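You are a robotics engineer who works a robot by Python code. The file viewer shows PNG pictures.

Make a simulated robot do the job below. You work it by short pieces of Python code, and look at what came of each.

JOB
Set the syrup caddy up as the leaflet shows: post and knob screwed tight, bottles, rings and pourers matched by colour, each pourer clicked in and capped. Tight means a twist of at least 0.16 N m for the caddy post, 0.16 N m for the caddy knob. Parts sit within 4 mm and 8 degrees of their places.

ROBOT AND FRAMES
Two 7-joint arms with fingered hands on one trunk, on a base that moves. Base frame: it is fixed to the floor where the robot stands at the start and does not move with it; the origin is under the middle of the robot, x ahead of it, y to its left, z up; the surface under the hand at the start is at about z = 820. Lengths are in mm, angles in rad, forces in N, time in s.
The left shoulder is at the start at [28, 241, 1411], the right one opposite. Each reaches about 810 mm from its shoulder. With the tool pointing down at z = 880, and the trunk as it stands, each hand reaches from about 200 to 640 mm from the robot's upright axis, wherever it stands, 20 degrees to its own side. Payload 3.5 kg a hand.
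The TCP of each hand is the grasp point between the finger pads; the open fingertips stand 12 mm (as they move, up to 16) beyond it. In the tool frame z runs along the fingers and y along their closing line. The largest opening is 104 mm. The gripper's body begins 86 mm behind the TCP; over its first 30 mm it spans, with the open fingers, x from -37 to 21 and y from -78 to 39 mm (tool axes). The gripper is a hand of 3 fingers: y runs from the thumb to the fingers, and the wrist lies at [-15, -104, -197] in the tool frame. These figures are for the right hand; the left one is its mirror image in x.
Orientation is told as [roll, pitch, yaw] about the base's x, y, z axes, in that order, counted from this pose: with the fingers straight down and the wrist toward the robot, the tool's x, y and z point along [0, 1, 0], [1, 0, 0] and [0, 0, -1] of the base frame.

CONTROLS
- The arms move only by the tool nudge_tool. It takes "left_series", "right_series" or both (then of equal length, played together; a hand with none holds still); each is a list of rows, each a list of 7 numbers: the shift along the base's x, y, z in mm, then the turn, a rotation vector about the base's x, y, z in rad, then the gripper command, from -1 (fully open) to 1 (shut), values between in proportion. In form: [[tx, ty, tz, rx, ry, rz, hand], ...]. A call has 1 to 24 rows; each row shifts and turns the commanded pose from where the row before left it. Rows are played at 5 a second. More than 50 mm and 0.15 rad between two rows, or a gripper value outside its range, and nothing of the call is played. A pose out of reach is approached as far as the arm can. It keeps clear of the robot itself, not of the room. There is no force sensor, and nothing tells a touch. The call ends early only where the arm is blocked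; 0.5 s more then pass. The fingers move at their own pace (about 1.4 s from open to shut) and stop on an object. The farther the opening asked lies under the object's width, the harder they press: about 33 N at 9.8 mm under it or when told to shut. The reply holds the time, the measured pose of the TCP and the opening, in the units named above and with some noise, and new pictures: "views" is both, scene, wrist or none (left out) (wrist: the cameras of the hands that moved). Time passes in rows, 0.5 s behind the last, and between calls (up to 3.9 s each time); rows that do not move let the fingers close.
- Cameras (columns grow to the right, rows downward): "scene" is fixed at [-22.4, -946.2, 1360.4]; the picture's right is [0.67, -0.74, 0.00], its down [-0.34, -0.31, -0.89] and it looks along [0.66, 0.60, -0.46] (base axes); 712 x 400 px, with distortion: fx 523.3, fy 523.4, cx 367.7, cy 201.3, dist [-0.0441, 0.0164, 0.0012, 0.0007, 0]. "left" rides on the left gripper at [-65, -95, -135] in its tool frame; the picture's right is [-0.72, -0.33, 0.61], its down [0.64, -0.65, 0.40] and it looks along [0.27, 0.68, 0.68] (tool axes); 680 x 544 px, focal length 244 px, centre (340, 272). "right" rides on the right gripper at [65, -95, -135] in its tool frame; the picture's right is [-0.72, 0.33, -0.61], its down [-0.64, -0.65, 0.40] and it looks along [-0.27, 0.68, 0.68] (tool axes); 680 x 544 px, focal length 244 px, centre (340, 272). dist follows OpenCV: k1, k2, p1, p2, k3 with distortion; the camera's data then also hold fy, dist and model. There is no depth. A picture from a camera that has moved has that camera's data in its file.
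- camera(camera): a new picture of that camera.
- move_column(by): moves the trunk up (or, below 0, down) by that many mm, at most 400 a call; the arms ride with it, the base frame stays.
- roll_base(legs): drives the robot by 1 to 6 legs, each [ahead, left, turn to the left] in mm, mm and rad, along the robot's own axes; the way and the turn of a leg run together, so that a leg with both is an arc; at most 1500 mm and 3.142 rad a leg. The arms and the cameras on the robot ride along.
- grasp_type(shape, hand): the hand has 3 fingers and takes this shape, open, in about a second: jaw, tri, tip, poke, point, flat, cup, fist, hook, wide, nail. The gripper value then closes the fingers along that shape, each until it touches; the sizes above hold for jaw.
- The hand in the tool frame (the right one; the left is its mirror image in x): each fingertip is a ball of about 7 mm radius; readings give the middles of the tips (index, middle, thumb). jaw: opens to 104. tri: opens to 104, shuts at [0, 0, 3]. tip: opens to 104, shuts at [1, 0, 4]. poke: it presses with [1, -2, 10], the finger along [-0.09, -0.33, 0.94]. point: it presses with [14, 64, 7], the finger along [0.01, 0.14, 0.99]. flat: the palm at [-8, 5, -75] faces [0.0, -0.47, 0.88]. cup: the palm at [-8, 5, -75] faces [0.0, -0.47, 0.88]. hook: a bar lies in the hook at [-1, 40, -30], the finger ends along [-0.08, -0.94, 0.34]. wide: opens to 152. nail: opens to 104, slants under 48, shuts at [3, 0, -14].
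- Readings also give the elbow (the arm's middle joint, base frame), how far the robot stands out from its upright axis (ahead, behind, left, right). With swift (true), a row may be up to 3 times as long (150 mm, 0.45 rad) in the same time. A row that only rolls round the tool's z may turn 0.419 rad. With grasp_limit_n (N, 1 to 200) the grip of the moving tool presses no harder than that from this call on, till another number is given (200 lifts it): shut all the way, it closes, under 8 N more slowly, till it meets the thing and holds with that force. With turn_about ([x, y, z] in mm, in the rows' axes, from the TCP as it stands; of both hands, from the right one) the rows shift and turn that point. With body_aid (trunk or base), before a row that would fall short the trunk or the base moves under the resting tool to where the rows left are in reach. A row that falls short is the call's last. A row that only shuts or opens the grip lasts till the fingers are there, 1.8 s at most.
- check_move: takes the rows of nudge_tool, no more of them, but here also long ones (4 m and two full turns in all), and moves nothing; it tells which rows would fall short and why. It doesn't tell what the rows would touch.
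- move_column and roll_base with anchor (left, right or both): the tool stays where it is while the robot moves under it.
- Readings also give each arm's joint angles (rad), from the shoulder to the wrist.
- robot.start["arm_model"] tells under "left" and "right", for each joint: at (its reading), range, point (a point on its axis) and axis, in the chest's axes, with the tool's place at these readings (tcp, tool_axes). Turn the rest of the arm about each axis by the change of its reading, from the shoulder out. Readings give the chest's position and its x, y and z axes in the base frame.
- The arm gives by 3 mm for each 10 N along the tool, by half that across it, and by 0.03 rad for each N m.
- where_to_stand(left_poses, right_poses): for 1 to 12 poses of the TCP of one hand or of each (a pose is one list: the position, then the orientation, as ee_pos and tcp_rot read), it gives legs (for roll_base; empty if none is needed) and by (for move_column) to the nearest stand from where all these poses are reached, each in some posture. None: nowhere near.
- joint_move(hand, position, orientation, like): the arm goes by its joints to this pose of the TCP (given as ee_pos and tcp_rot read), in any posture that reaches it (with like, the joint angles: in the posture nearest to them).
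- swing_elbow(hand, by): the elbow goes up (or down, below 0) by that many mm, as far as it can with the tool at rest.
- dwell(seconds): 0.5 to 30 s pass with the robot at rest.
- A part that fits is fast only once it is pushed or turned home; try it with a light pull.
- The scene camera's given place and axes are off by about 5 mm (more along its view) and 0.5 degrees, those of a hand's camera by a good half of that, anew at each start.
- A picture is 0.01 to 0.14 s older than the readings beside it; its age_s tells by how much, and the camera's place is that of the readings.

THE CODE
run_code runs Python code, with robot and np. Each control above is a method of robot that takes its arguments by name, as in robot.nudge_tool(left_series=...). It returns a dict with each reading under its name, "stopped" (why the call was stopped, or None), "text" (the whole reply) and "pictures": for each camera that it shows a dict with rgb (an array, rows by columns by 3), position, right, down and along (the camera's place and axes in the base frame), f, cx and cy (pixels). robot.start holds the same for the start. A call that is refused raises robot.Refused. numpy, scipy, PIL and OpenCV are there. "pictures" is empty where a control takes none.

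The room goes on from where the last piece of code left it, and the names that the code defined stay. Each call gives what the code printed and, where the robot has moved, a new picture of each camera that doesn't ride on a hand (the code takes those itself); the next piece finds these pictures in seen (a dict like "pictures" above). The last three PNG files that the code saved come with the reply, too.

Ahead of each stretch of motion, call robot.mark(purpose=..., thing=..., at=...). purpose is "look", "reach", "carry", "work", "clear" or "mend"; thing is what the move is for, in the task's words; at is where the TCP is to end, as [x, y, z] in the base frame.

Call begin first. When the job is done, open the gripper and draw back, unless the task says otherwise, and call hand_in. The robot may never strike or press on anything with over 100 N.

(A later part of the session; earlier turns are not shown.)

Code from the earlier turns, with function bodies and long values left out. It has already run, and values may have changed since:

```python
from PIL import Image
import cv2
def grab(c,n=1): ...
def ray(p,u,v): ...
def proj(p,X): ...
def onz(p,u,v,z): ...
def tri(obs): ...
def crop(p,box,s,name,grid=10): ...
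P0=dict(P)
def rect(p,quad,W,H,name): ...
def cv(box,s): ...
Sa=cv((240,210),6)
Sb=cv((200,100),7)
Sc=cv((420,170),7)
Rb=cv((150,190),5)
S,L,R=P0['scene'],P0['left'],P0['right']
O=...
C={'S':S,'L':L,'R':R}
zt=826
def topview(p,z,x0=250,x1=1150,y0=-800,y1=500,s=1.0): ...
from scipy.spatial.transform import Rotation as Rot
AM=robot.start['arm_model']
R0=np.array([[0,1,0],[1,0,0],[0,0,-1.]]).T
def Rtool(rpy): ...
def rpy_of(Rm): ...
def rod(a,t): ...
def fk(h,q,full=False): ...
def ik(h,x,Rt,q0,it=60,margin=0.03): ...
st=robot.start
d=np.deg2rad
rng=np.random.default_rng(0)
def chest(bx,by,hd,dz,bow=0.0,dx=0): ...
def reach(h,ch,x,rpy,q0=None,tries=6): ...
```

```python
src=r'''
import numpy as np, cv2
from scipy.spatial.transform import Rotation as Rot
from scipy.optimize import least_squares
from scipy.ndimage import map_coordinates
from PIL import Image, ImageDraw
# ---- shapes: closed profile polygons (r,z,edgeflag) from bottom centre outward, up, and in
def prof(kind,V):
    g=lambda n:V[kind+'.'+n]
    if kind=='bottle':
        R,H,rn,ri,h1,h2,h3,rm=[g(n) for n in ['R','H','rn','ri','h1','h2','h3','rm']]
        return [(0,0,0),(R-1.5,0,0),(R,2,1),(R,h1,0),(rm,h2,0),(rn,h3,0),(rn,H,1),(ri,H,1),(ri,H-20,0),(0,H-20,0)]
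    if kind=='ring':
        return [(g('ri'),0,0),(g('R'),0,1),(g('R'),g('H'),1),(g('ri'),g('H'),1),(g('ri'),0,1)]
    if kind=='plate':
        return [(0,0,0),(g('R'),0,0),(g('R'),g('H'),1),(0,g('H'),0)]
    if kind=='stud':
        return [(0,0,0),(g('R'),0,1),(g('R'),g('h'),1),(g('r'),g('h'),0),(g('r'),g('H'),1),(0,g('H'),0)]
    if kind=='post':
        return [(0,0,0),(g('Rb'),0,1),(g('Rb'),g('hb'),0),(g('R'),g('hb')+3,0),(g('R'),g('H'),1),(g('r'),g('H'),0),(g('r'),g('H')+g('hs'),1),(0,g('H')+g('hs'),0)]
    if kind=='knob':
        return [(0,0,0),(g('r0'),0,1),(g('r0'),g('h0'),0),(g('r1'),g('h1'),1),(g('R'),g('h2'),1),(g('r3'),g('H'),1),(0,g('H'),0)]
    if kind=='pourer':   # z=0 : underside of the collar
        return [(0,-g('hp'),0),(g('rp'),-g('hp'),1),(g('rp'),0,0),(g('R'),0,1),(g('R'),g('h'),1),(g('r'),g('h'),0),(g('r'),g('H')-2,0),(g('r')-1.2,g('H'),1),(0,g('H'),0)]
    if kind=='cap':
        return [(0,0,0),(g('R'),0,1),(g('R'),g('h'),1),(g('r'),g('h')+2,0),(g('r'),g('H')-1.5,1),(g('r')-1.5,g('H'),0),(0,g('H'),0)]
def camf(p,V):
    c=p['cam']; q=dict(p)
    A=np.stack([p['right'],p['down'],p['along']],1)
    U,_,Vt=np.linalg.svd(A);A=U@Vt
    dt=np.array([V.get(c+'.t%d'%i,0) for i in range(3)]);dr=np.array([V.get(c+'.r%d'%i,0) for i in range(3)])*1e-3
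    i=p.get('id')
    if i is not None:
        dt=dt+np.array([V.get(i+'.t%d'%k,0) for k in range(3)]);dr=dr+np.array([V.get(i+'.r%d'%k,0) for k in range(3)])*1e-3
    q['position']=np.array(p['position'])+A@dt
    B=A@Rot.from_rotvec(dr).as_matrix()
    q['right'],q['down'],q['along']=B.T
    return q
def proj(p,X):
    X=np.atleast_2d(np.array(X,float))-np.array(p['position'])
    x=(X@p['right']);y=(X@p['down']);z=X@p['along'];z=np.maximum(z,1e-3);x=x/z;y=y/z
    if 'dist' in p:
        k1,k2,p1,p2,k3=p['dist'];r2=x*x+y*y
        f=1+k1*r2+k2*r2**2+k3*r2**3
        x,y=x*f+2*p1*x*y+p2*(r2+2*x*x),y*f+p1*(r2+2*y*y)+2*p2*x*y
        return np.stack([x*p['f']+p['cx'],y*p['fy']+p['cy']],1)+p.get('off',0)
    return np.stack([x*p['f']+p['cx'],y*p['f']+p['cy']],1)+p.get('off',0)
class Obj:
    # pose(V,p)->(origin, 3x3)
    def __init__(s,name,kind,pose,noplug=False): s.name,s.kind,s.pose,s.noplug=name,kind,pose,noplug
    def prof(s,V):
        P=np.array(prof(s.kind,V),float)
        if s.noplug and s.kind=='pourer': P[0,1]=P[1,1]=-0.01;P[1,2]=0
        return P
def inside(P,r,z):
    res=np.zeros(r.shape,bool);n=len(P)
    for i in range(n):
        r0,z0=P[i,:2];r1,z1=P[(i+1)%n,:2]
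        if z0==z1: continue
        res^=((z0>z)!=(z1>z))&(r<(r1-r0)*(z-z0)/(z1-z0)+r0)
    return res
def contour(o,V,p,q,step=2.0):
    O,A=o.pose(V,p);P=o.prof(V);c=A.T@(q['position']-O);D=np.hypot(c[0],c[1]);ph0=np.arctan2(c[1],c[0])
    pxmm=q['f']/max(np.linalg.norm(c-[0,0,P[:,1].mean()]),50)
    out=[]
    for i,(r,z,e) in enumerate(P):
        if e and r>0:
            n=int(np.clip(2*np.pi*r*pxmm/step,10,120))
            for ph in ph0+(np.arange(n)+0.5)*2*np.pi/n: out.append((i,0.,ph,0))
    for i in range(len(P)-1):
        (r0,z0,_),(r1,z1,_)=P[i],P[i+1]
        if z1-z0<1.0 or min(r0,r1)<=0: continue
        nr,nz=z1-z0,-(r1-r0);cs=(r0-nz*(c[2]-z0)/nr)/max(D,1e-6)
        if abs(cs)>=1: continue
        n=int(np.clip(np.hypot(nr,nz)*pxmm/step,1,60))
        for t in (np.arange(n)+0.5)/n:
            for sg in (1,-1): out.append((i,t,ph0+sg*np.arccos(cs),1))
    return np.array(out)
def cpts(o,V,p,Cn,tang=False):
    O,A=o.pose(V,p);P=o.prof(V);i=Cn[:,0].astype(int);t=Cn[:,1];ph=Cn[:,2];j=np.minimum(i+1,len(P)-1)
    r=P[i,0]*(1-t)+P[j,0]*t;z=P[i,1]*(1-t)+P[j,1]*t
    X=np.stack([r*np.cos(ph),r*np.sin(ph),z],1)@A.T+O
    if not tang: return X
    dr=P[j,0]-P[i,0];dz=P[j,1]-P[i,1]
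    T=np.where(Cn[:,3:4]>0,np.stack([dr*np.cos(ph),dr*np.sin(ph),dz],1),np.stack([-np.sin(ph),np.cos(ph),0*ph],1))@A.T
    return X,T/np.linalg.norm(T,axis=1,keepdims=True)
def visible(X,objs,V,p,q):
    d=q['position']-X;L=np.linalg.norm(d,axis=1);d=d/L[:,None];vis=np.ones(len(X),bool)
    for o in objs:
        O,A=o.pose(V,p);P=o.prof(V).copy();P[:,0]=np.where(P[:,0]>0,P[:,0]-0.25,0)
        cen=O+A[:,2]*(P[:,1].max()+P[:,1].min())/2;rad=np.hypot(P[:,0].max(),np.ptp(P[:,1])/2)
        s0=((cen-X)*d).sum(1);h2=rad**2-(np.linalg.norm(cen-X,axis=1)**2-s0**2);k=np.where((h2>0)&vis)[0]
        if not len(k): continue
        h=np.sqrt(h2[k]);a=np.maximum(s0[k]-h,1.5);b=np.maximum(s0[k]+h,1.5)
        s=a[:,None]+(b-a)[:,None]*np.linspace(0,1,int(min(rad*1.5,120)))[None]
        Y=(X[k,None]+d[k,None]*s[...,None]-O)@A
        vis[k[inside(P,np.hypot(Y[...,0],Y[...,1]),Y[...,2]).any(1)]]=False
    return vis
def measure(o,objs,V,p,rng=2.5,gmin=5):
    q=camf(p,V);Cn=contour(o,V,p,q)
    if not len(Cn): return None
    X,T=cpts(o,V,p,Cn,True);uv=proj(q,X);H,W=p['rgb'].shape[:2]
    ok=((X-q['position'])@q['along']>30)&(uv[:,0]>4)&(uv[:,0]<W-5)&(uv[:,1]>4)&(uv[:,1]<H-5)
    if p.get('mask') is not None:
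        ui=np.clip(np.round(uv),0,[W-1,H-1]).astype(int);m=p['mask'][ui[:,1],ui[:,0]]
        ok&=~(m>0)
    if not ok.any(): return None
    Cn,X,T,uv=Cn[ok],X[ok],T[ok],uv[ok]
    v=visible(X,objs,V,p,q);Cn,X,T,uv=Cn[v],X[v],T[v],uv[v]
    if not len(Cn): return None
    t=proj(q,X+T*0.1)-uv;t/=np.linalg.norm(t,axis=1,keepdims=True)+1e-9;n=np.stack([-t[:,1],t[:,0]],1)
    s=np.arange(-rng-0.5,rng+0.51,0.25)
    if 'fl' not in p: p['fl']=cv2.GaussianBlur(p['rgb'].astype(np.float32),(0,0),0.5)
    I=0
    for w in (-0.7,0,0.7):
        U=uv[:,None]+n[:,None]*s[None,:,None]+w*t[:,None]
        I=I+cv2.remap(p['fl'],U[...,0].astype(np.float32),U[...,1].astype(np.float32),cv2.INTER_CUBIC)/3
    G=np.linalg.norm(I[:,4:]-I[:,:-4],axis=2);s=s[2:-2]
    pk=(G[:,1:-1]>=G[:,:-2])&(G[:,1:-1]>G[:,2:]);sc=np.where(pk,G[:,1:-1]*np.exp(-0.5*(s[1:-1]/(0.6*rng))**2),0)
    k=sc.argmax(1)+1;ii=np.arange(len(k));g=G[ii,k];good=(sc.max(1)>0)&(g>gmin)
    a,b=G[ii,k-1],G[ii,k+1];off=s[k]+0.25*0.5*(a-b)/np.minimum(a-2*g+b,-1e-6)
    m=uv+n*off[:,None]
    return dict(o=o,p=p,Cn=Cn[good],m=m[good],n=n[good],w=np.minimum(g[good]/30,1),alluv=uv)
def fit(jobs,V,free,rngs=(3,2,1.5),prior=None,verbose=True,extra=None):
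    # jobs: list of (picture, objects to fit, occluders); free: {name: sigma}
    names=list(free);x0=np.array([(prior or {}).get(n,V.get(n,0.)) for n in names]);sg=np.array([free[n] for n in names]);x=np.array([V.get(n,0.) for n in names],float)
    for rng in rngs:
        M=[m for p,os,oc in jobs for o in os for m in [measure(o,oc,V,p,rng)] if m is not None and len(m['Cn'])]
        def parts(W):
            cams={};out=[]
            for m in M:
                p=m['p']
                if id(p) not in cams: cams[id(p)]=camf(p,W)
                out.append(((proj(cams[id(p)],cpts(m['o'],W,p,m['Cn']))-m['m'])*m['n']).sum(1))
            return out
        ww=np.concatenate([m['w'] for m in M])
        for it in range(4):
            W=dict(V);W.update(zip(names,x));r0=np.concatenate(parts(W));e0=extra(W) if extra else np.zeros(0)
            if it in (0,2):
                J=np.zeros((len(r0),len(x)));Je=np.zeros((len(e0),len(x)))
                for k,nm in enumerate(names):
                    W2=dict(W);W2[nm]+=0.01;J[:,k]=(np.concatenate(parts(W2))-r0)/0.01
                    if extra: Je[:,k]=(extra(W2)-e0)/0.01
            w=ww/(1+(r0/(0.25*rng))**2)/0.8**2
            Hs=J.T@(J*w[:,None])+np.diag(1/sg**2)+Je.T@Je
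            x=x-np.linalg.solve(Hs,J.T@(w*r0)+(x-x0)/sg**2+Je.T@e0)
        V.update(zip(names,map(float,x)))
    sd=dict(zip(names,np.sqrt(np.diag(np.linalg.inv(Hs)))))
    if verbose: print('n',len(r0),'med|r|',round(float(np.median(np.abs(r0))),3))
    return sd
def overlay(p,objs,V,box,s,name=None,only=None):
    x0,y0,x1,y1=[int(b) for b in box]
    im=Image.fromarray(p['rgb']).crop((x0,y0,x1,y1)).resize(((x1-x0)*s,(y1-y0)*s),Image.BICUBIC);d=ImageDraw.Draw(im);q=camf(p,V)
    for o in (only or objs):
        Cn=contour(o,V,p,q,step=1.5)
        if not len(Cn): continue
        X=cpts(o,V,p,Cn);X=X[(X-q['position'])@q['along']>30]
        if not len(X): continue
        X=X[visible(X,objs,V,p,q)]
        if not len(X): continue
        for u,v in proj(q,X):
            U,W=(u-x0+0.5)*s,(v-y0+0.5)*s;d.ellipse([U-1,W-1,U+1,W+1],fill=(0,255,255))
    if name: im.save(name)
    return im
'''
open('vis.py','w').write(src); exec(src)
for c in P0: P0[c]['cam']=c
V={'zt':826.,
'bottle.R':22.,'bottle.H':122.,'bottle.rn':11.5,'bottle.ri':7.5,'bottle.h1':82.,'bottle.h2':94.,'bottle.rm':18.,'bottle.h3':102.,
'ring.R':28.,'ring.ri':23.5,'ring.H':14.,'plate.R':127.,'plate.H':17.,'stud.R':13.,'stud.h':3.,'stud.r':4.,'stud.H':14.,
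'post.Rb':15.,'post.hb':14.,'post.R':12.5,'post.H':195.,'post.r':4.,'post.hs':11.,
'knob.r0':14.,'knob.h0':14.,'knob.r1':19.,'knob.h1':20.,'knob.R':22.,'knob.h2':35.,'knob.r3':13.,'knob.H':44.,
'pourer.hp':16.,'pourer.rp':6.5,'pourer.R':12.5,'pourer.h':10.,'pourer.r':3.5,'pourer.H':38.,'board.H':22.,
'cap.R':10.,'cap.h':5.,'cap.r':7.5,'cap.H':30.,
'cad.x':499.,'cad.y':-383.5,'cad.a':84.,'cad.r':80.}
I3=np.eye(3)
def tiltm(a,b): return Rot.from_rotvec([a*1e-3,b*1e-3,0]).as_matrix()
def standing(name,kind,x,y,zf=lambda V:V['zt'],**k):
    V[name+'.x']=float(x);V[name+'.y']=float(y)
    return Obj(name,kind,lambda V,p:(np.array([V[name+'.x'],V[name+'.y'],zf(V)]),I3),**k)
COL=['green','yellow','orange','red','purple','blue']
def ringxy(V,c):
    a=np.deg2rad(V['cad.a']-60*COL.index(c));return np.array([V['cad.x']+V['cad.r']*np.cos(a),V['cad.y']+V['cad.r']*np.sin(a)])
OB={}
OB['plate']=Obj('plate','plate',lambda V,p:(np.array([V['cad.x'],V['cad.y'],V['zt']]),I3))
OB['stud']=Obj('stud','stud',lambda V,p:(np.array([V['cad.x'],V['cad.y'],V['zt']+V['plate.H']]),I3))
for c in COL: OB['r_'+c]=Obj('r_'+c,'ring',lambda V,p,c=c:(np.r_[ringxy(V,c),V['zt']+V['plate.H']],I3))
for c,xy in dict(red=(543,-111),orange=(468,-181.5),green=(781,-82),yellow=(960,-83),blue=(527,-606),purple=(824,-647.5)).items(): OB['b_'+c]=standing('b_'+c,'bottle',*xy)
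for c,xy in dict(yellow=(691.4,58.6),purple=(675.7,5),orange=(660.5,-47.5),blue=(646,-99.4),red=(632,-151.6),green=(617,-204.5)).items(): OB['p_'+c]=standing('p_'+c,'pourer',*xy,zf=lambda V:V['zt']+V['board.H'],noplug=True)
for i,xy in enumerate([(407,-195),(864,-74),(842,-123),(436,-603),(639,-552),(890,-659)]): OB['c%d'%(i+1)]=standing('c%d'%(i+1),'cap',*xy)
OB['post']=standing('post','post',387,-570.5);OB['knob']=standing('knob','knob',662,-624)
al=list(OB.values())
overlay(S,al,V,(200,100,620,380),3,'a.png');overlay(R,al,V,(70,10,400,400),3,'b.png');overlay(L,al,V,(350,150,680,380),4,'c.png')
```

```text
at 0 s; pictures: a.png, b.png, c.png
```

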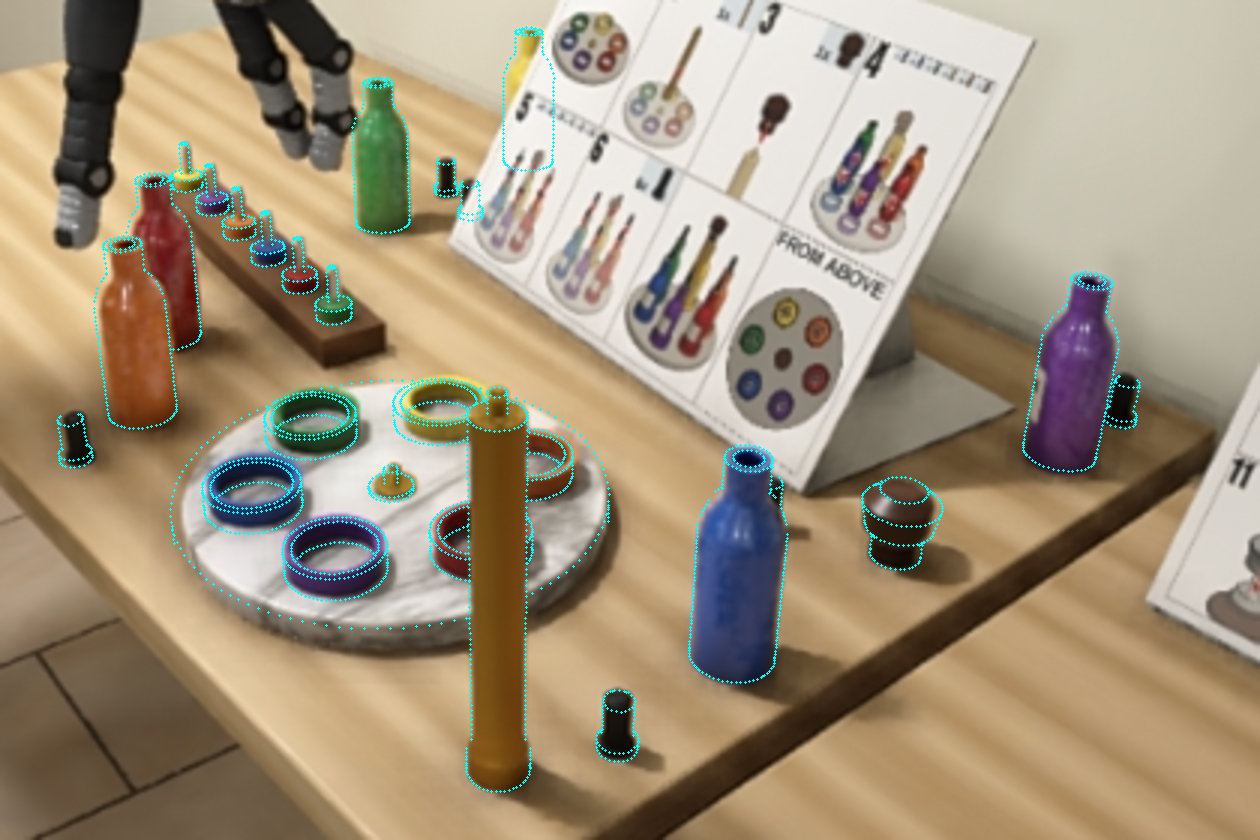

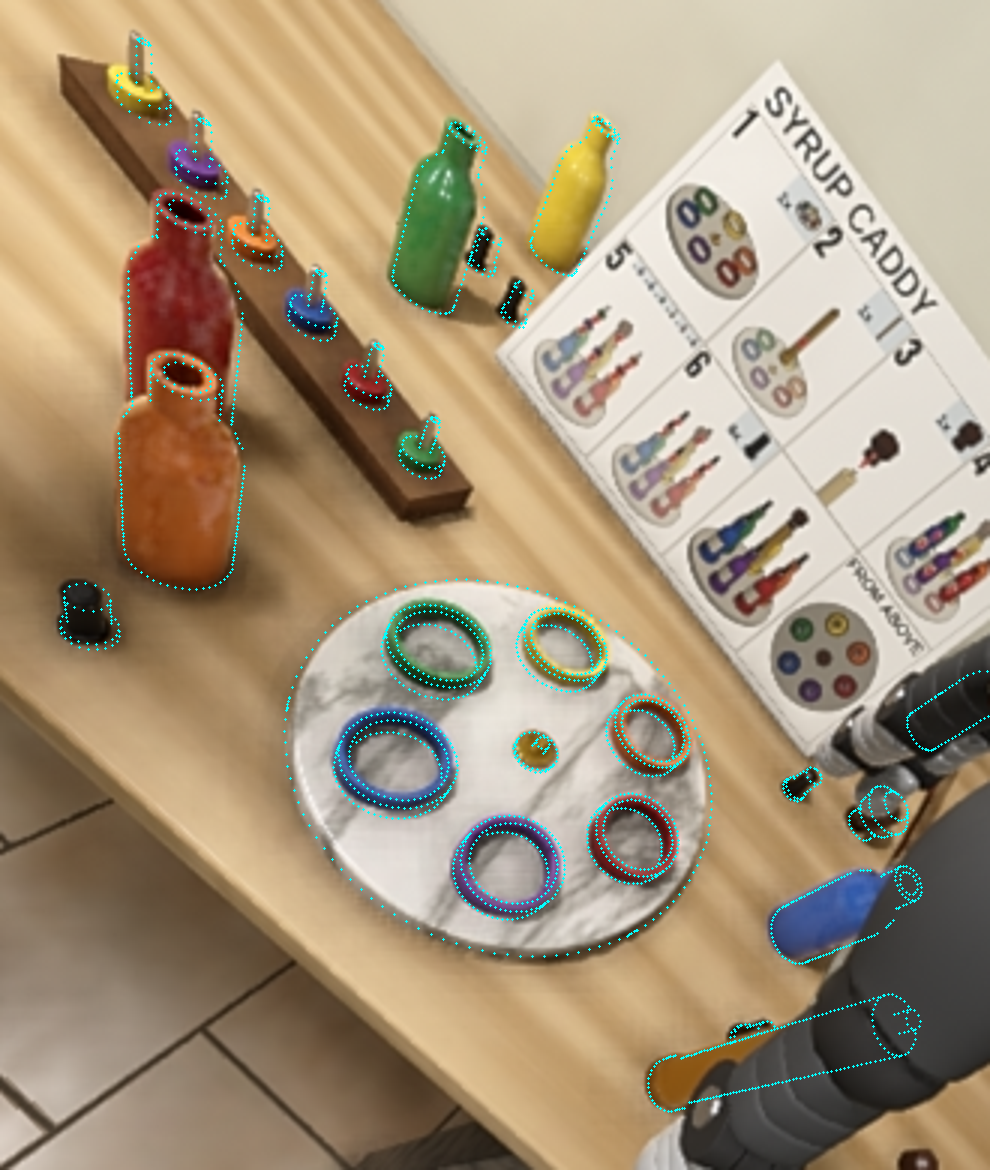

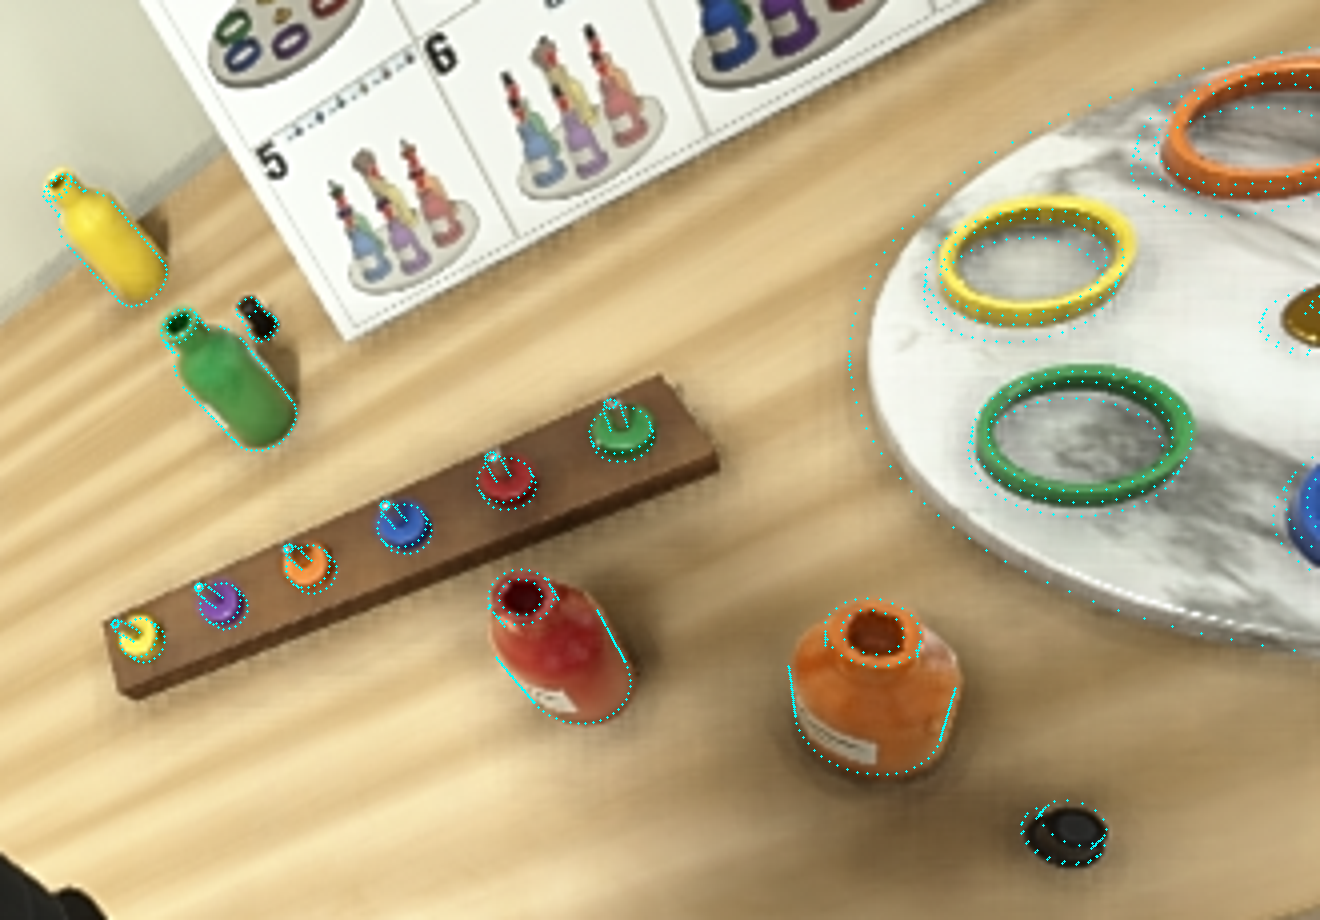

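```python
for p in (L,R): p['off']=-0.5
def polymask(shape,polys):
    m=np.zeros(shape[:2],np.uint8)
    for pl in polys: cv2.fillPoly(m,[np.int32(pl)],1)
    return m
R['mask']=polymask(R['rgb'].shape,[[(338,262),(410,205),(680,200),(680,544),(560,544),(450,340),(330,412),(278,425),(280,390),(300,365),(335,345),(362,298),(352,280)],[(233,128),(329,27),(441,186),(344,267)]])
LEAF=[(348,181),(401,64),(547,111),(468,264)]
S['mask']=polymask(S['rgb'].shape,[[(348,181),(401,64),(547,111),(480,240),(440,240)]])
camfree={}
for c,(st_,sr) in dict(scene=(5,9),left=(2.5,4.5),right=(2.5,4.5)).items():
    for i in range(3): camfree[c+'.t%d'%i]=st_;camfree[c+'.r%d'%i]=sr
# point-based start
keys=[k for k in O if len(O[k])>=2 and k not in('cap2','cap3')]
X0=np.array([tri([(C[c],*uv) for c,uv in O[k].items()])[0] for k in keys]);nm=list(camfree)
def res(x):
    W=dict(zip(nm,x[:18]));X=x[18:].reshape(-1,3);q={c:camf(C[c],W) for c in C}
    r=[(proj(q[c],X[i])[0]-uv)/0.5 for i,k in enumerate(keys) for c,uv in O[k].items()]
    return np.r_[np.concatenate(r),x[:18]/np.array(list(camfree.values()))]
so=least_squares(res,np.r_[np.zeros(18),X0.ravel()],loss='soft_l1')
V.update(zip(nm,so.x[:18]));print(so.x[:18]);XX=dict(zip(keys,so.x[18:].reshape(-1,3)))
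for k in keys: print(k,XX[k])
for k in keys:
    if k+'.x' in V: V[k+'.x'],V[k+'.y']=XX[k][:2]
V['cad.x'],V['cad.y']=XX['stud'][:2];V['plate.R']=123
V['zt']=XX['b_red'][2]-122
shape={k:2.0 for k in V if k.split('.')[0] in('bottle','ring','plate','stud','post','knob','pourer','cap','board') and k[-2:] not in('.x','.y') and k not in('pourer.hp','pourer.rp')}
posf={k:10. for k in V if k[-2:] in('.x','.y')}
prior0={k:0. for k in camfree}
fr={**posf,'cad.a':3,'cad.r':3,'zt':5,'plate.R':4}
sd=fit([(p,al,al) for p in (S,L,R)],V,fr,rngs=(3,2.5))
sd=fit([(p,al,al) for p in (S,L,R)],V,{**fr,**shape,**camfree},rngs=(2.5,2,1.5,1.5),prior=prior0)
print({k:(round(V[k],1),round(sd[k],1)) for k in sd})
overlay(S,al,V,(200,100,620,380),3,'a.png');overlay(R,al,V,(70,10,400,400),3,'b.png');overlay(L,al,V,(350,150,680,380),4,'c.png')
```

```text
[-1.16  3.81  0.79 -4.3  -2.29  0.02  1.14 -2.74 -0.52 -1.09  1.5  -1.84  0.03 -0.37 -0.95  1.46 -1.46  1.43]
b_red [ 539.4  -111.29  952.34]
b_orange [ 466.16 -180.7   951.6 ]
b_green [773.15 -82.91 954.1 ]
b_yellow [950.51 -84.63 954.22]
p_yellow [683.66  54.7  894.45]
p_purple [668.71   2.29 894.29]
p_orange [654.57 -49.34 893.73]
p_blue [ 640.68 -100.31  893.1 ]
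p_red [ 627.48 -151.57  891.89]
p_green [ 613.29 -203.84  891.25]
cap1 [ 404.92 -194.08  860.69]
r_green [ 505.82 -303.49  864.  ]
r_yellow [ 569.55 -352.65  865.02]
r_blue [ 431.58 -333.9   863.41]
r_purple [ 421.25 -414.07  862.9 ]
r_red [ 485.45 -462.92  862.28]
r_orange [ 561.03 -431.88  861.95]
stud [ 493.18 -384.28  864.71]
boardc1 [ 582.79 -223.15  852.77]
boardc2 [ 628.73 -236.14  852.1 ]
boardc3 [667.19  84.87 856.8 ]
leaf_bl [ 777.63 -151.64  836.69]
leaf_tl [ 921.08 -189.5  1091.08]
leaf_tr [ 816.63 -587.28 1088.86]
leaf_br [ 670.44 -550.03  833.3 ]
cap4 [ 436.7  -597.12  855.17]
n 4853 med|r| 0.598
n 4782 med|r| 0.245
{'cad.x': (497.3, np.float64(1.4)), 'cad.y': (-383.4, np.float64(1.4)), 'b_red.x': (539.2, np.float64(1.5)), 'b_red.y': (-112.5, np.float64(1.5)), 'b_orange.x': (466.0, np.float64(1.4)), 'b_orange.y': (-181.7, np.float64(1.4)), 'b_green.x': (776.4, np.float64(1.9)), 'b_green.y': (-82.5, np.float64(1.8)), 'b_yellow.x': (955.9, np.float64(2.4)), 'b_yellow.y': (-84.3, np.float64(2.0)), 'b_blue.x': (524.8, np.float64(1.6)), 'b_blue.y': (-603.6, np.float64(1.7)), 'b_purple.x': (822.0, np.float64(2.1)), 'b_purple.y': (-645.2, np.float64(2.0)), 'p_yellow.x': (687.5, np.float64(1.9)), 'p_yellow.y': (56.6, np.float64(2.0)), 'p_purple.x': (673.0, np.float64(1.8)), 'p_purple.y': (4.4, np.float64(1.8)), 'p_orange.x': (658.2, np.float64(1.7)), 'p_orange.y': (-47.8, np.float64(1.7)), 'p_blue.x': (643.7, np.float64(1.7)), 'p_blue.y': (-99.9, np.float64(1.6)), 'p_red.x': (629.1, np.float64(1.6)), 'p_red.y': (-152.0, np.float64(1.5)), 'p_green.x': (614.7, np.float64(1.6)), 'p_green.y': (-204.2, np.float64(1.5)), 'c1.x': (406.2, np.float64(1.4)), 'c1.y': (-193.9, np.float64(1.4)), 'c2.x': (859.3, np.float64(2.2)), 'c2.y': (-73.7, np.float64(2.0)), 'c3.x': (838.1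, np.float64(2.1)), 'c3.y': (-122.0, np.float64(1.8)), 'c4.x': (434.6, np.float64(1.5)), 'c4.y': (-599.4, np.float64(1.7)), 'c5.x': (635.8, np.float64(1.8)), 'c5.y': (-551.5, np.float64(1.7)), 'c6.x': (893.3, np.float64(2.3)), 'c6.y': (-654.1, np.float64(2.1)), 'post.x': (385.4, np.float64(1.5)), 'post.y': (-567.2, np.float64(1.6)), 'knob.x': (661.3, np.float64(2.0)), 'knob.y': (-618.8, np.float64(1.8)), 'cad.a': (82.2, np.float64(0.1)), 'cad.r': (80.8, np.float64(0.3)), 'zt': (829.3, np.float64(2.1)), 'plate.R': (122.8, np.float64(0.4)), 'bottle.R': (21.3, np.float64(0.1)), 'bottle.H': (123.2, np.float64(0.5)), 'bottle.rn': (10.8, np.float64(0.1)), 'bottle.ri': (6.8, np.float64(0.2)), 'bottle.h1': (81.2, np.float64(1.1)), 'bottle.h2': (93.0, np.float64(1.6)), 'bottle.rm': (16.9, np.float64(0.8)), 'bottle.h3': (101.0, np.float64(1.2)), 'ring.R': (26.8, np.float64(0.1)), 'ring.ri': (22.9, np.float64(0.1)), 'ring.H': (14.7, np.float64(0.2)), 'plate.H': (19.6, np.float64(0.3)), 'stud.R': (12.9, np.float64(0.2)), 'stud.h': (1.4, np.float64(0.6)), 'stud.r': (3.8, np.float64(0.4)), 'stud.H': (14.7, np.float64(0.7)), 'post.Rb': (14.5, np.float64(0.2)), 'post.hb': (14.0, np.float64(2.0)), 'post.R': (12.0, np.float64(0.1)), 'post.H': (196.2, np.float64(0.8)), 'post.r': (3.6, np.float64(0.3)), 'post.hs': (10.8, np.float64(0.7)), 'knob.r0': (12.9, np.float64(0.5)), 'knob.h0': (13.8, np.float64(1.6)), 'knob.r1': (18.6, np.float64(0.5)), 'knob.h1': (20.7, np.float64(1.0)), 'knob.R': (19.4, np.float64(0.4)), 'knob.h2': (36.5, np.float64(0.8)), 'knob.r3': (10.8, np.float64(0.6)), 'knob.H': (44.0, np.float64(0.8)), 'pourer.R': (12.1, np.float64(0.1)), 'pourer.h': (11.0, np.float64(0.3)), 'pourer.r': (3.7, np.float64(0.1)), 'pourer.H': (37.9, np.float64(0.4)), 'board.H': (23.8, np.float64(0.4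)), 'cap.R': (9.2, np.float64(0.1)), 'cap.h': (0.9, np.float64(0.4)), 'cap.r': (6.8, np.float64(0.1)), 'cap.H': (31.1, np.float64(0.4)), 'scene.t0': (-5.0, np.float64(2.4)), 'scene.r0': (-0.6, np.float64(0.8)), 'scene.t1': (-4.9, np.float64(1.9)), 'scene.r1': (1.0, np.float64(2.2)), 'scene.t2': (-3.8, np.float64(2.7)), 'scene.r2': (-4.0, np.float64(1.2)), 'left.t0': (3.7, np.float64(1.7)), 'left.r0': (-4.1, np.float64(1.8)), 'left.t1': (-1.4, np.float64(1.5)), 'left.r1': (-7.3, np.float64(1.7)), 'left.t2': (0.0, np.float64(1.6)), 'left.r2': (-3.2, np.float64(1.8)), 'right.t0': (-1.7, np.float64(1.5)), 'right.r0': (-1.2, np.float64(1.6)), 'right.t1': (-1.4, np.float64(1.5)), 'right.r1': (4.9, np.float64(1.5)), 'right.t2': (-1.7, np.float64(1.5)), 'right.r2': (2.0, np.float64(1.7))}
at 0 s; pictures: a.png, b.png, c.png
```

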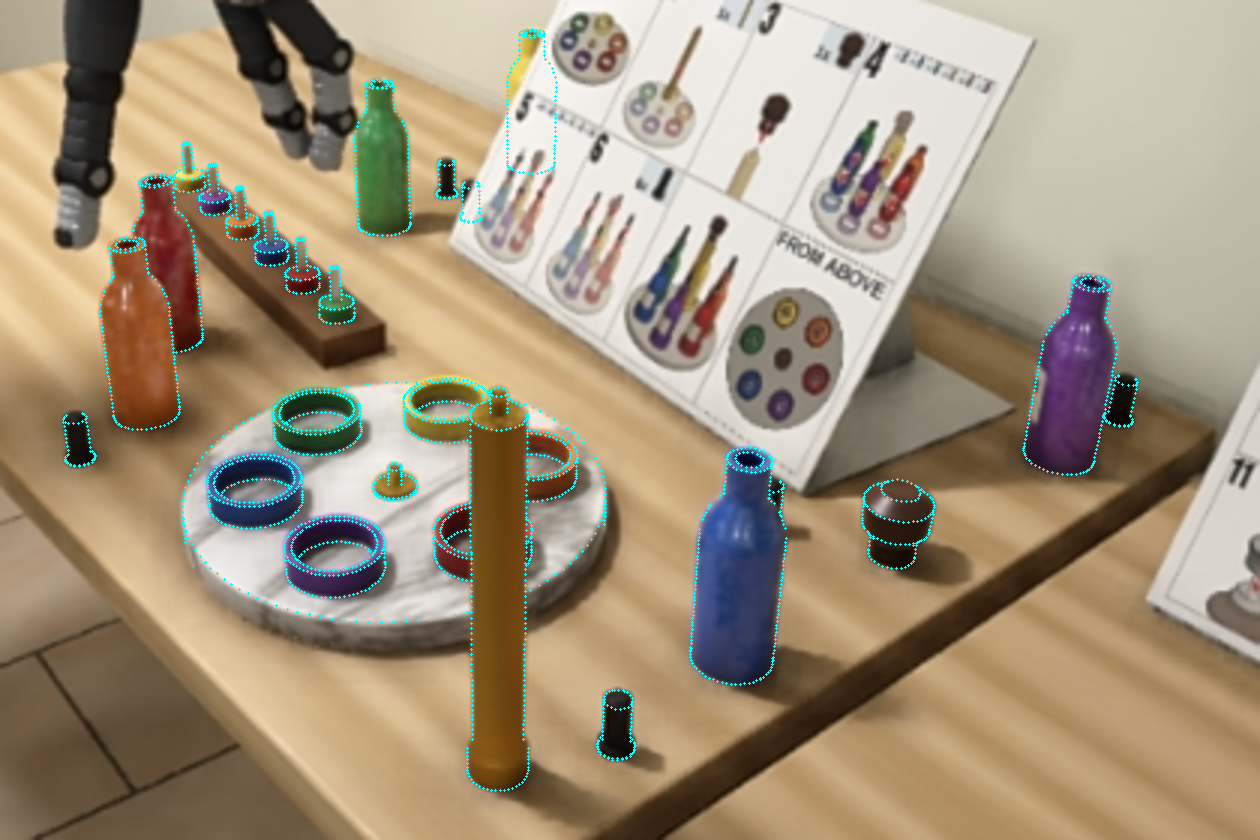

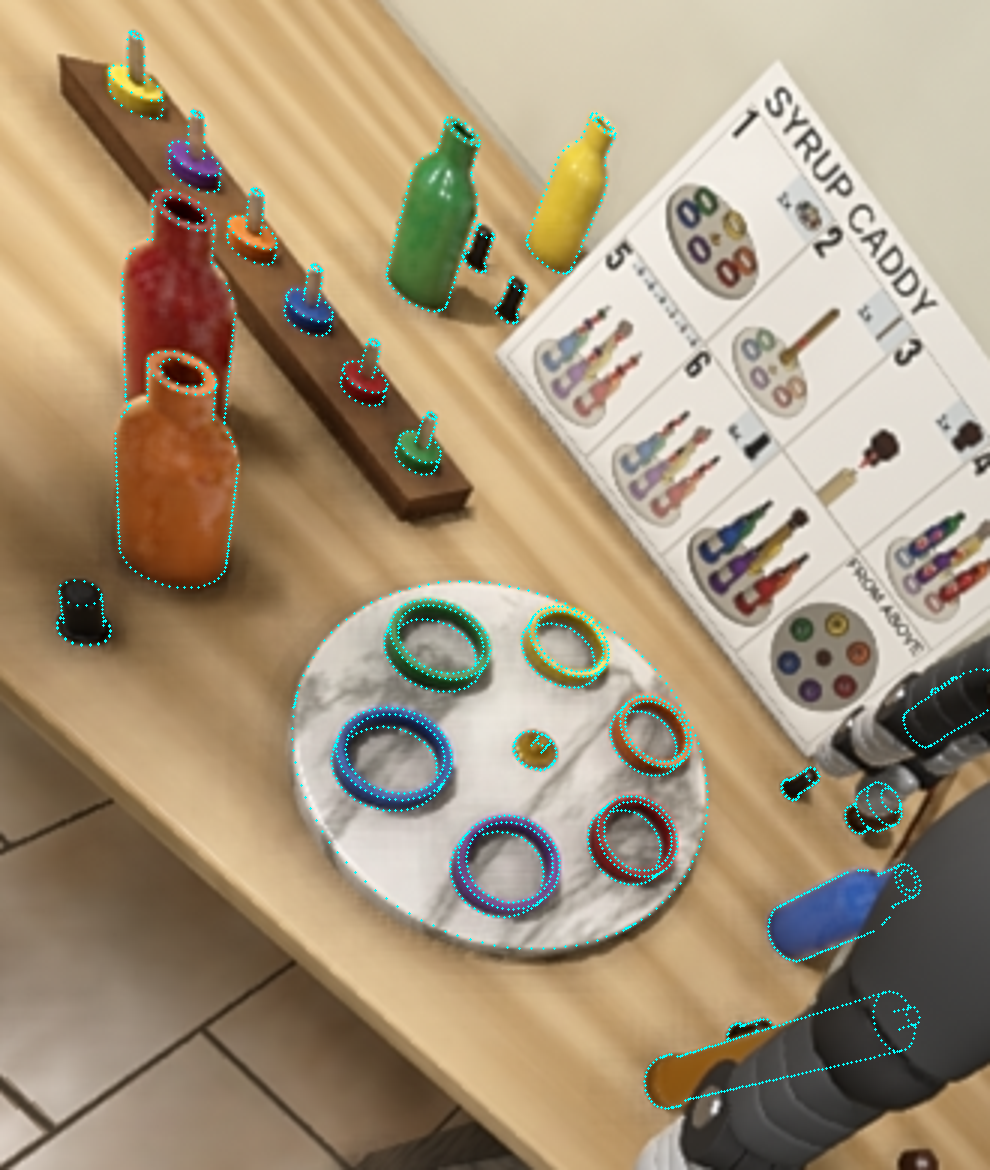

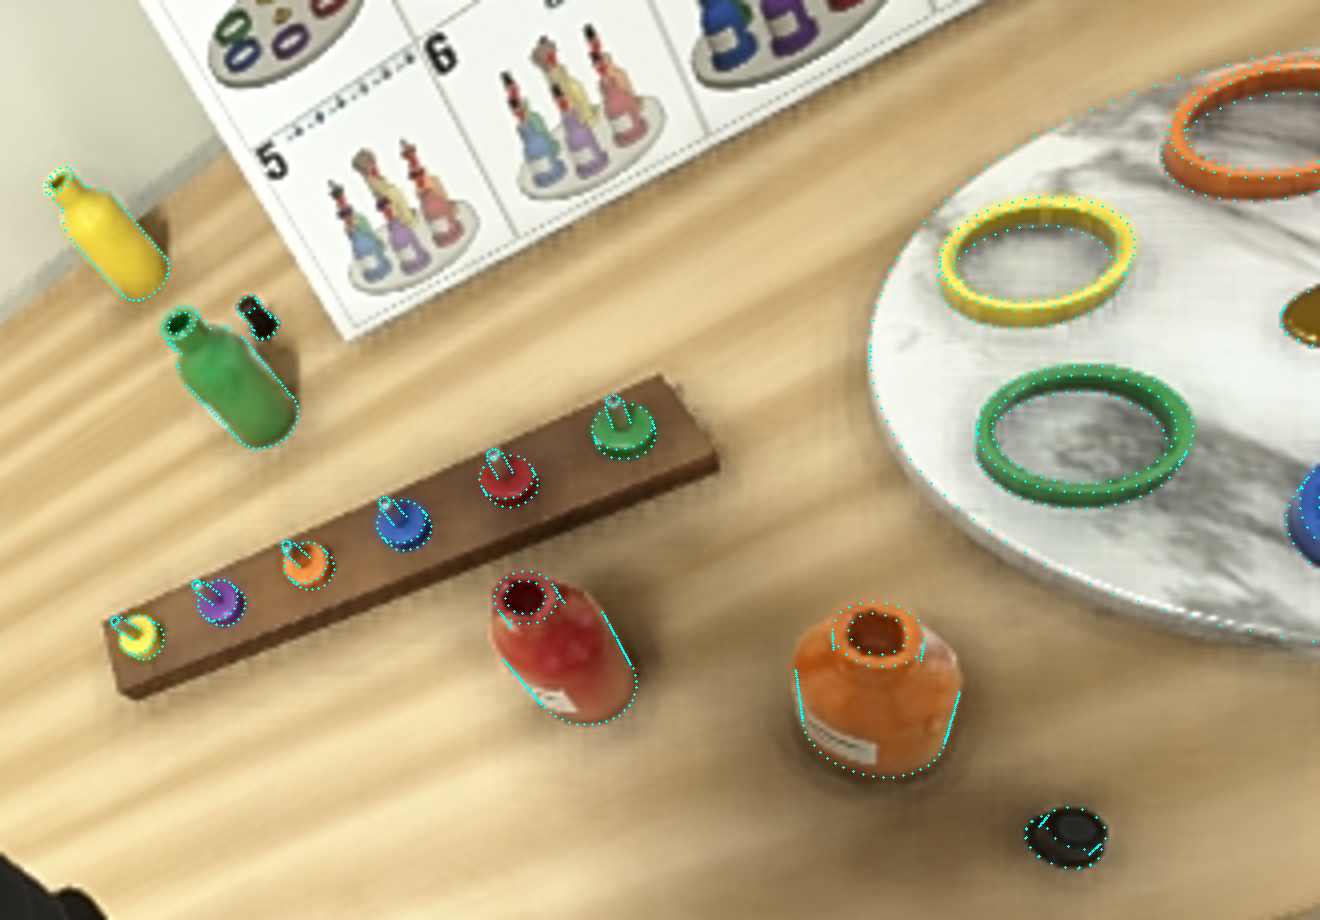

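```python
rs=[robot.camera(camera='right') for i in range(10)]
print(rs[0].keys());print(rs[0]['text'])
print(np.std([r['pictures']['right']['position'] for r in rs],0),np.std([r['pictures']['right']['along'] for r in rs],0)*1000)
for h in AM:
    x,Rt,pts,axs=fk(h,np.zeros(7),True);print(h,x,'\n',Rt,'\n',np.array(pts),'\n',np.array(axs))
    AM[h]['z']=(x,Rt,np.array(pts),np.array(axs))
```

```text
dict_keys(['stopped', 'text', 'taken', 'pictures'])
taken
[0. 0. 0.] [0. 0. 0.]
left [ -15.35  225.48 -800.29] 
 [[-0.   0.8 -0.6]
 [ 1.   0.  -0. ]
 [ 0.  -0.6 -0.8]] 
 [[  20.    173.5     0.  ]
 [  20.    240.5     0.  ]
 [  20.02  240.48  -90.42]
 [  48.69  240.55 -301.54]
 [  19.91  240.53 -390.67]
 [  19.9   240.51 -579.89]
 [  19.97  240.55 -634.93]] 
 [[ 0. -1.  0.]
 [ 1.  0. -0.]
 [ 0. -0.  1.]
 [ 0. -1. -0.]
 [ 0. -0.  1.]
 [ 0. -1. -0.]
 [ 0.  0.  1.]]
right [ -15.4  -225.29 -800.29] 
 [[ 0.   0.8 -0.6]
 [ 1.   0.   0. ]
 [ 0.  -0.6 -0.8]] 
 [[  20.   -173.5     0.  ]
 [  20.   -240.5     0.  ]
 [  19.99 -240.47  -90.53]
 [  48.7  -240.48 -301.57]
 [  19.9  -240.46 -390.64]
 [  19.89 -240.47 -579.91]
 [  19.9  -240.44 -634.88]] 
 [[ 0. -1.  0.]
 [-1.  0.  0.]
 [ 0.  0. -1.]
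 [-0. -1. -0.]
 [-0.  0. -1.]
 [-0. -1. -0.]
 [ 0.  0. -1.]]
at 0 s; pictures: none, as the robot has not moved
```

```python
import warnings; warnings.filterwarnings('ignore')
PH=np.deg2rad(np.arange(-180,180,4))
def ikall(h,x,Rt,ph=PH):
    s=1 if h=='left' else -1
    x0,Rt0,pts,axs=AM[h]['z'];Sh=np.array([20,240.5*s,0]);W0=Sh+[0,0,-579.9];e0=np.array([28.7,0,-301.5]);f0=np.array([-28.7,0,-278.4])
    Rw=Rt@Rt0.T;Wp=x+Rw@(W0-x0);v=Wp-Sh;D=np.linalg.norm(v);a,b=np.linalg.norm(e0),np.linalg.norm(f0)
    c=(D*D-a*a-b*b)/(2*a*b)
    if abs(c)>1: return None
    q4=np.arccos(c)+np.arctan2(28.7,301.5)+np.arctan2(28.7,278.4)
    R4=rod(np.array([0,-1.,0]),q4);w=e0+R4@f0
    n=v/D;ref=np.array([0,0,-1.]);ref=ref-n*(ref@n);ref/=np.linalg.norm(ref)   # elbow down at phi=0
    wn=w/np.linalg.norm(w);ep=e0-wn*(e0@wn);ep/=np.linalg.norm(ep)
    if q4<0.2: return None
    B0=np.stack([wn,ep,np.cross(wn,ep)],1)
    side=np.cross(n,ref)*s*1.0
    er=np.cos(ph)[:,None]*ref+np.sin(ph)[:,None]*side
    B=np.stack([np.tile(n,(len(ph),1)),er,np.cross(n,er)],2);Rs=B@B0.T
    E=Sh+Rs@e0
    eu=Rot.from_matrix(Rs).as_euler('YXZ');wr=Rot.from_matrix(np.transpose(Rs@R4,(0,2,1))@Rw).as_euler('ZYZ')
    wrap=lambda a:(a+np.pi)%(2*np.pi)-np.pi
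    rg=np.array(AM[h]['range']);out=[]
    for i in (0,1):
        e=eu if i==0 else np.stack([eu[:,0]+np.pi,np.pi-eu[:,1],eu[:,2]+np.pi],1)
        for j in (0,1):
            w_=wr if j==0 else np.stack([wr[:,0]+np.pi,-wr[:,1],wr[:,2]+np.pi],1)
            q=wrap(np.stack([-e[:,0],s*e[:,1],s*e[:,2],np.full(len(ph),q4),s*w_[:,0],-w_[:,1],s*w_[:,2]],1))
            mg=np.minimum(q-rg[:,0],rg[:,1]-q).min(1)
            out.append(np.c_[q,mg,ph,E,np.full(len(ph),j)])
    return np.concatenate(out),Wp,D
def sols(h,ch,x,rpy,mg=0.08):
    c,Cm=ch;r=ikall(h,Cm.T@(np.array(x)-c),Cm.T@Rtool(rpy))
    if r is None: return None
    A,Wp,D=r;s=1 if h=='left' else -1
    ok=(A[:,7]>mg)&((A[:,10]*s>230)|(A[:,9]>200))&(A[:,8]>-0.5)&(A[:,8]<2.2)
    return A[ok],D
ch0=(np.array(st['chest position']),np.array(st['chest axes']).T)
for h in AM:
    A,D=sols(h,ch0,st[h+'_ee_pos'],[0,0,0],-0.05);k=np.abs(A[:,:7]-st[h+'_joint angles']).sum(1).argmin();print(A[k],D)
TA=d(-8.5);Uv=np.array([np.cos(TA),np.sin(TA)]);Vv=np.array([-np.sin(TA),np.cos(TA)])
def station(u,v,hd,dz): return chest(*(u*Uv+v*Vv),d(hd),dz)
def line(h,ch,x,ys=range(-120,181,15),roll=0,pitch=0):
    o=''
    for a in ys:
        r=sols(h,ch,x,[d(roll),d(pitch),d(a)])
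        o+= '.' if r is None or not len(r[0]) else ('+' if r[1]>572 or len(r[0])<3 else '#')
        if a==0: o=o[:-1]+{'#':'O','+':'o','.':'_'}[o[-1]]
    return o
def xy(n): return [V[n+'.x'],V[n+'.y']]
T={'post':xy('post')+[1007],'postset':xy('cad')+[1030],'knob':xy('knob')+[857],'knobset':xy('cad')+[1078]}
for c in COL: T['b_'+c]=xy('b_'+c)+[941];T['r_'+c]=list(ringxy(V,c))+[965]
for c in COL: T['p_'+c]=xy('p_'+c)+[865]
for i in range(1,7): T['c%d'%i]=xy('c%d'%i)+[852]
for k,x in T.items(): print(k,np.array(x),'u,v',np.array([x[:2]@Uv,x[:2]@Vv]))
for stn in [(200,-270,-8.5,-150),(270,-270,-8.5,-230)]:
    ch=station(*stn);print(stn)
    for k,x in T.items(): print('%10s'%k,line('left',ch,x,range(-180,121,15)),'  ',line('right',ch,x))
```

```text
[   0.91   -0.14   -0.74    1.73    0.07   -2.01    0.78    0.      0.49  266.68  179.55 -164.79    0.  ] 419.5261781208671
[   0.43    1.91   -1.04    2.16    0.83   -0.36    0.95    0.35    2.16    0.95 -533.03   76.1     0.  ] 323.68038966250407
post [ 385.38 -567.25 1007.  ] u,v [ 464.99 -504.06]
postset [ 497.28 -383.43 1030.  ] u,v [ 548.5  -305.72]
knob [ 661.33 -618.83  857.  ] u,v [ 745.54 -514.29]
knobset [ 497.28 -383.43 1078.  ] u,v [ 548.5  -305.72]
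b_green [776.39 -82.48 941.  ] u,v [780.06  33.19]
r_green [ 508.22 -303.38  965.  ] u,v [ 547.48 -224.93]
b_yellow [955.93 -84.26 941.  ] u,v [957.89  57.97]
r_yellow [ 572.07 -352.88  965.  ] u,v [ 617.95 -264.44]
b_orange [ 466.04 -181.73  941.  ] u,v [ 487.78 -110.85]
r_orange [ 561.14 -432.92  965.  ] u,v [ 618.97 -345.23]
b_red [ 539.25 -112.49  941.  ] u,v [549.95 -31.55]
r_red [ 486.35 -463.48  965.  ] u,v [ 549.51 -386.5 ]
b_purple [ 821.97 -645.16  941.  ] u,v [ 908.3  -516.58]
r_purple [ 422.49 -413.99  965.  ] u,v [ 479.04 -346.99]
b_blue [ 524.85 -603.61  941.  ] u,v [ 608.3 -519.4]
r_blue [ 433.43 -333.94  965.  ] u,v [ 478.03 -266.2 ]
p_green [ 614.67 -204.24  865.  ] u,v [ 638.1  -111.14]
p_yellow [687.54  56.65 865.  ] u,v [671.61 157.65]
p_orange [658.24 -47.81 865.  ] u,v [658.07  50.01]
p_red [ 629.09 -152.03  865.  ] u,v [644.66 -57.38]
p_purple [673.05   4.43 865.  ] u,v [665.   103.86]
p_blue [643.7  -99.91 865.  ] u,v [651.4   -3.66]
c1 [ 406.24 -193.89  852.  ] u,v [ 430.44 -131.71]
c2 [859.29 -73.74 852.  ] u,v [860.75  54.08]
c3 [ 838.08 -121.98  852.  ] u,v [846.91   3.24]
c4 [ 434.58 -599.36  852.  ] u,v [ 518.4  -528.55]
c5 [ 635.78 -551.49  852.  ] u,v [ 710.31 -451.46]
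c6 [ 893.3  -654.08  852.  ] u,v [ 980.17 -514.86]
(200, -270, -8.5, -150)
      post ....#####..._........    ##......_....########
   postset ############O#####++#    ########O############
      knob ............_........    .#######O#####.......
   knobset ############O####++++    ########O############
   b_green .......#####O######..    ........_............
   r_green ############O########    ..+#####O############
  b_yellow ............_........    ........_............
  r_yellow ############O########    +#######O###########+
  b_orange ########...._..######    ........O##########..
  r_orange ..##########O###.....    ########O############
     b_red ###########._.#######    ........_.#####......
     r_red .###########O#.......    ########O############
  b_purple ............_........    ........_............
  r_purple ############O#.......    #######._....########
    b_blue ............_........    ########O############
    r_blue ############O########    ########O############
   p_green ############O########    ........O######......
  p_yellow ......######O########    ........_............
  p_orange +++#########O########    ........_............
     p_red ############O########    ........_..#.........
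  p_purple ....+#######O########    ........_............
    p_blue ############O########    ........_............
        c1 #########..._########    .......#O###########.
        c2 ...........+o+.......    ........_............
        c3 ..........+#O##......    ........_............
        c4 ............_........    ########O############
        c5 ............_........    +#######O######+.....
        c6 ............_........    ........_............
(270, -270, -8.5, -230)
      post ...####....._........    ........_........####
   postset ############O###++###    #######._....########
      knob ............_........    ########O############
   knobset ############O##+....+    #+++####_...#########
   b_green ...+########O########    ........_............
   r_green #######....._########    #+.+####O############
  b_yellow ...........#O#+......    ........_............
  r_yellow ############O########    ########O############
  b_orange ####........_.....###    ........_##########..
  r_orange ############O###.....    ########O############
     b_red #######....._.....###    ........_..#####.....
     r_red ############O........    #####..._....########
  b_purple ............_........    ...#####O###.........
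  r_purple ############_........    #####..._.......#####
    b_blue .....####..._........    ####...._.###########
    r_blue #####......._########    #######._.....#######
   p_green ############O########    .......#O########....
  p_yellow ############O########    ........_............
  p_orange ############O########    ........_............
     p_red ############O########    ........_######......
  p_purple ############O########    ........_............
    p_blue ############O########    ........_............
        c1 ###........._....####    ........_.##########.
        c2 .......+####O#####+..    ........_............
        c3 ......+#####O######..    ........_............
        c4 .....###...._........    ##......_...#########
        c5 .....#######_........    ########O############
        c6 ............_........    ........_............
at 0 s; pictures: none, as the robot has not moved
```

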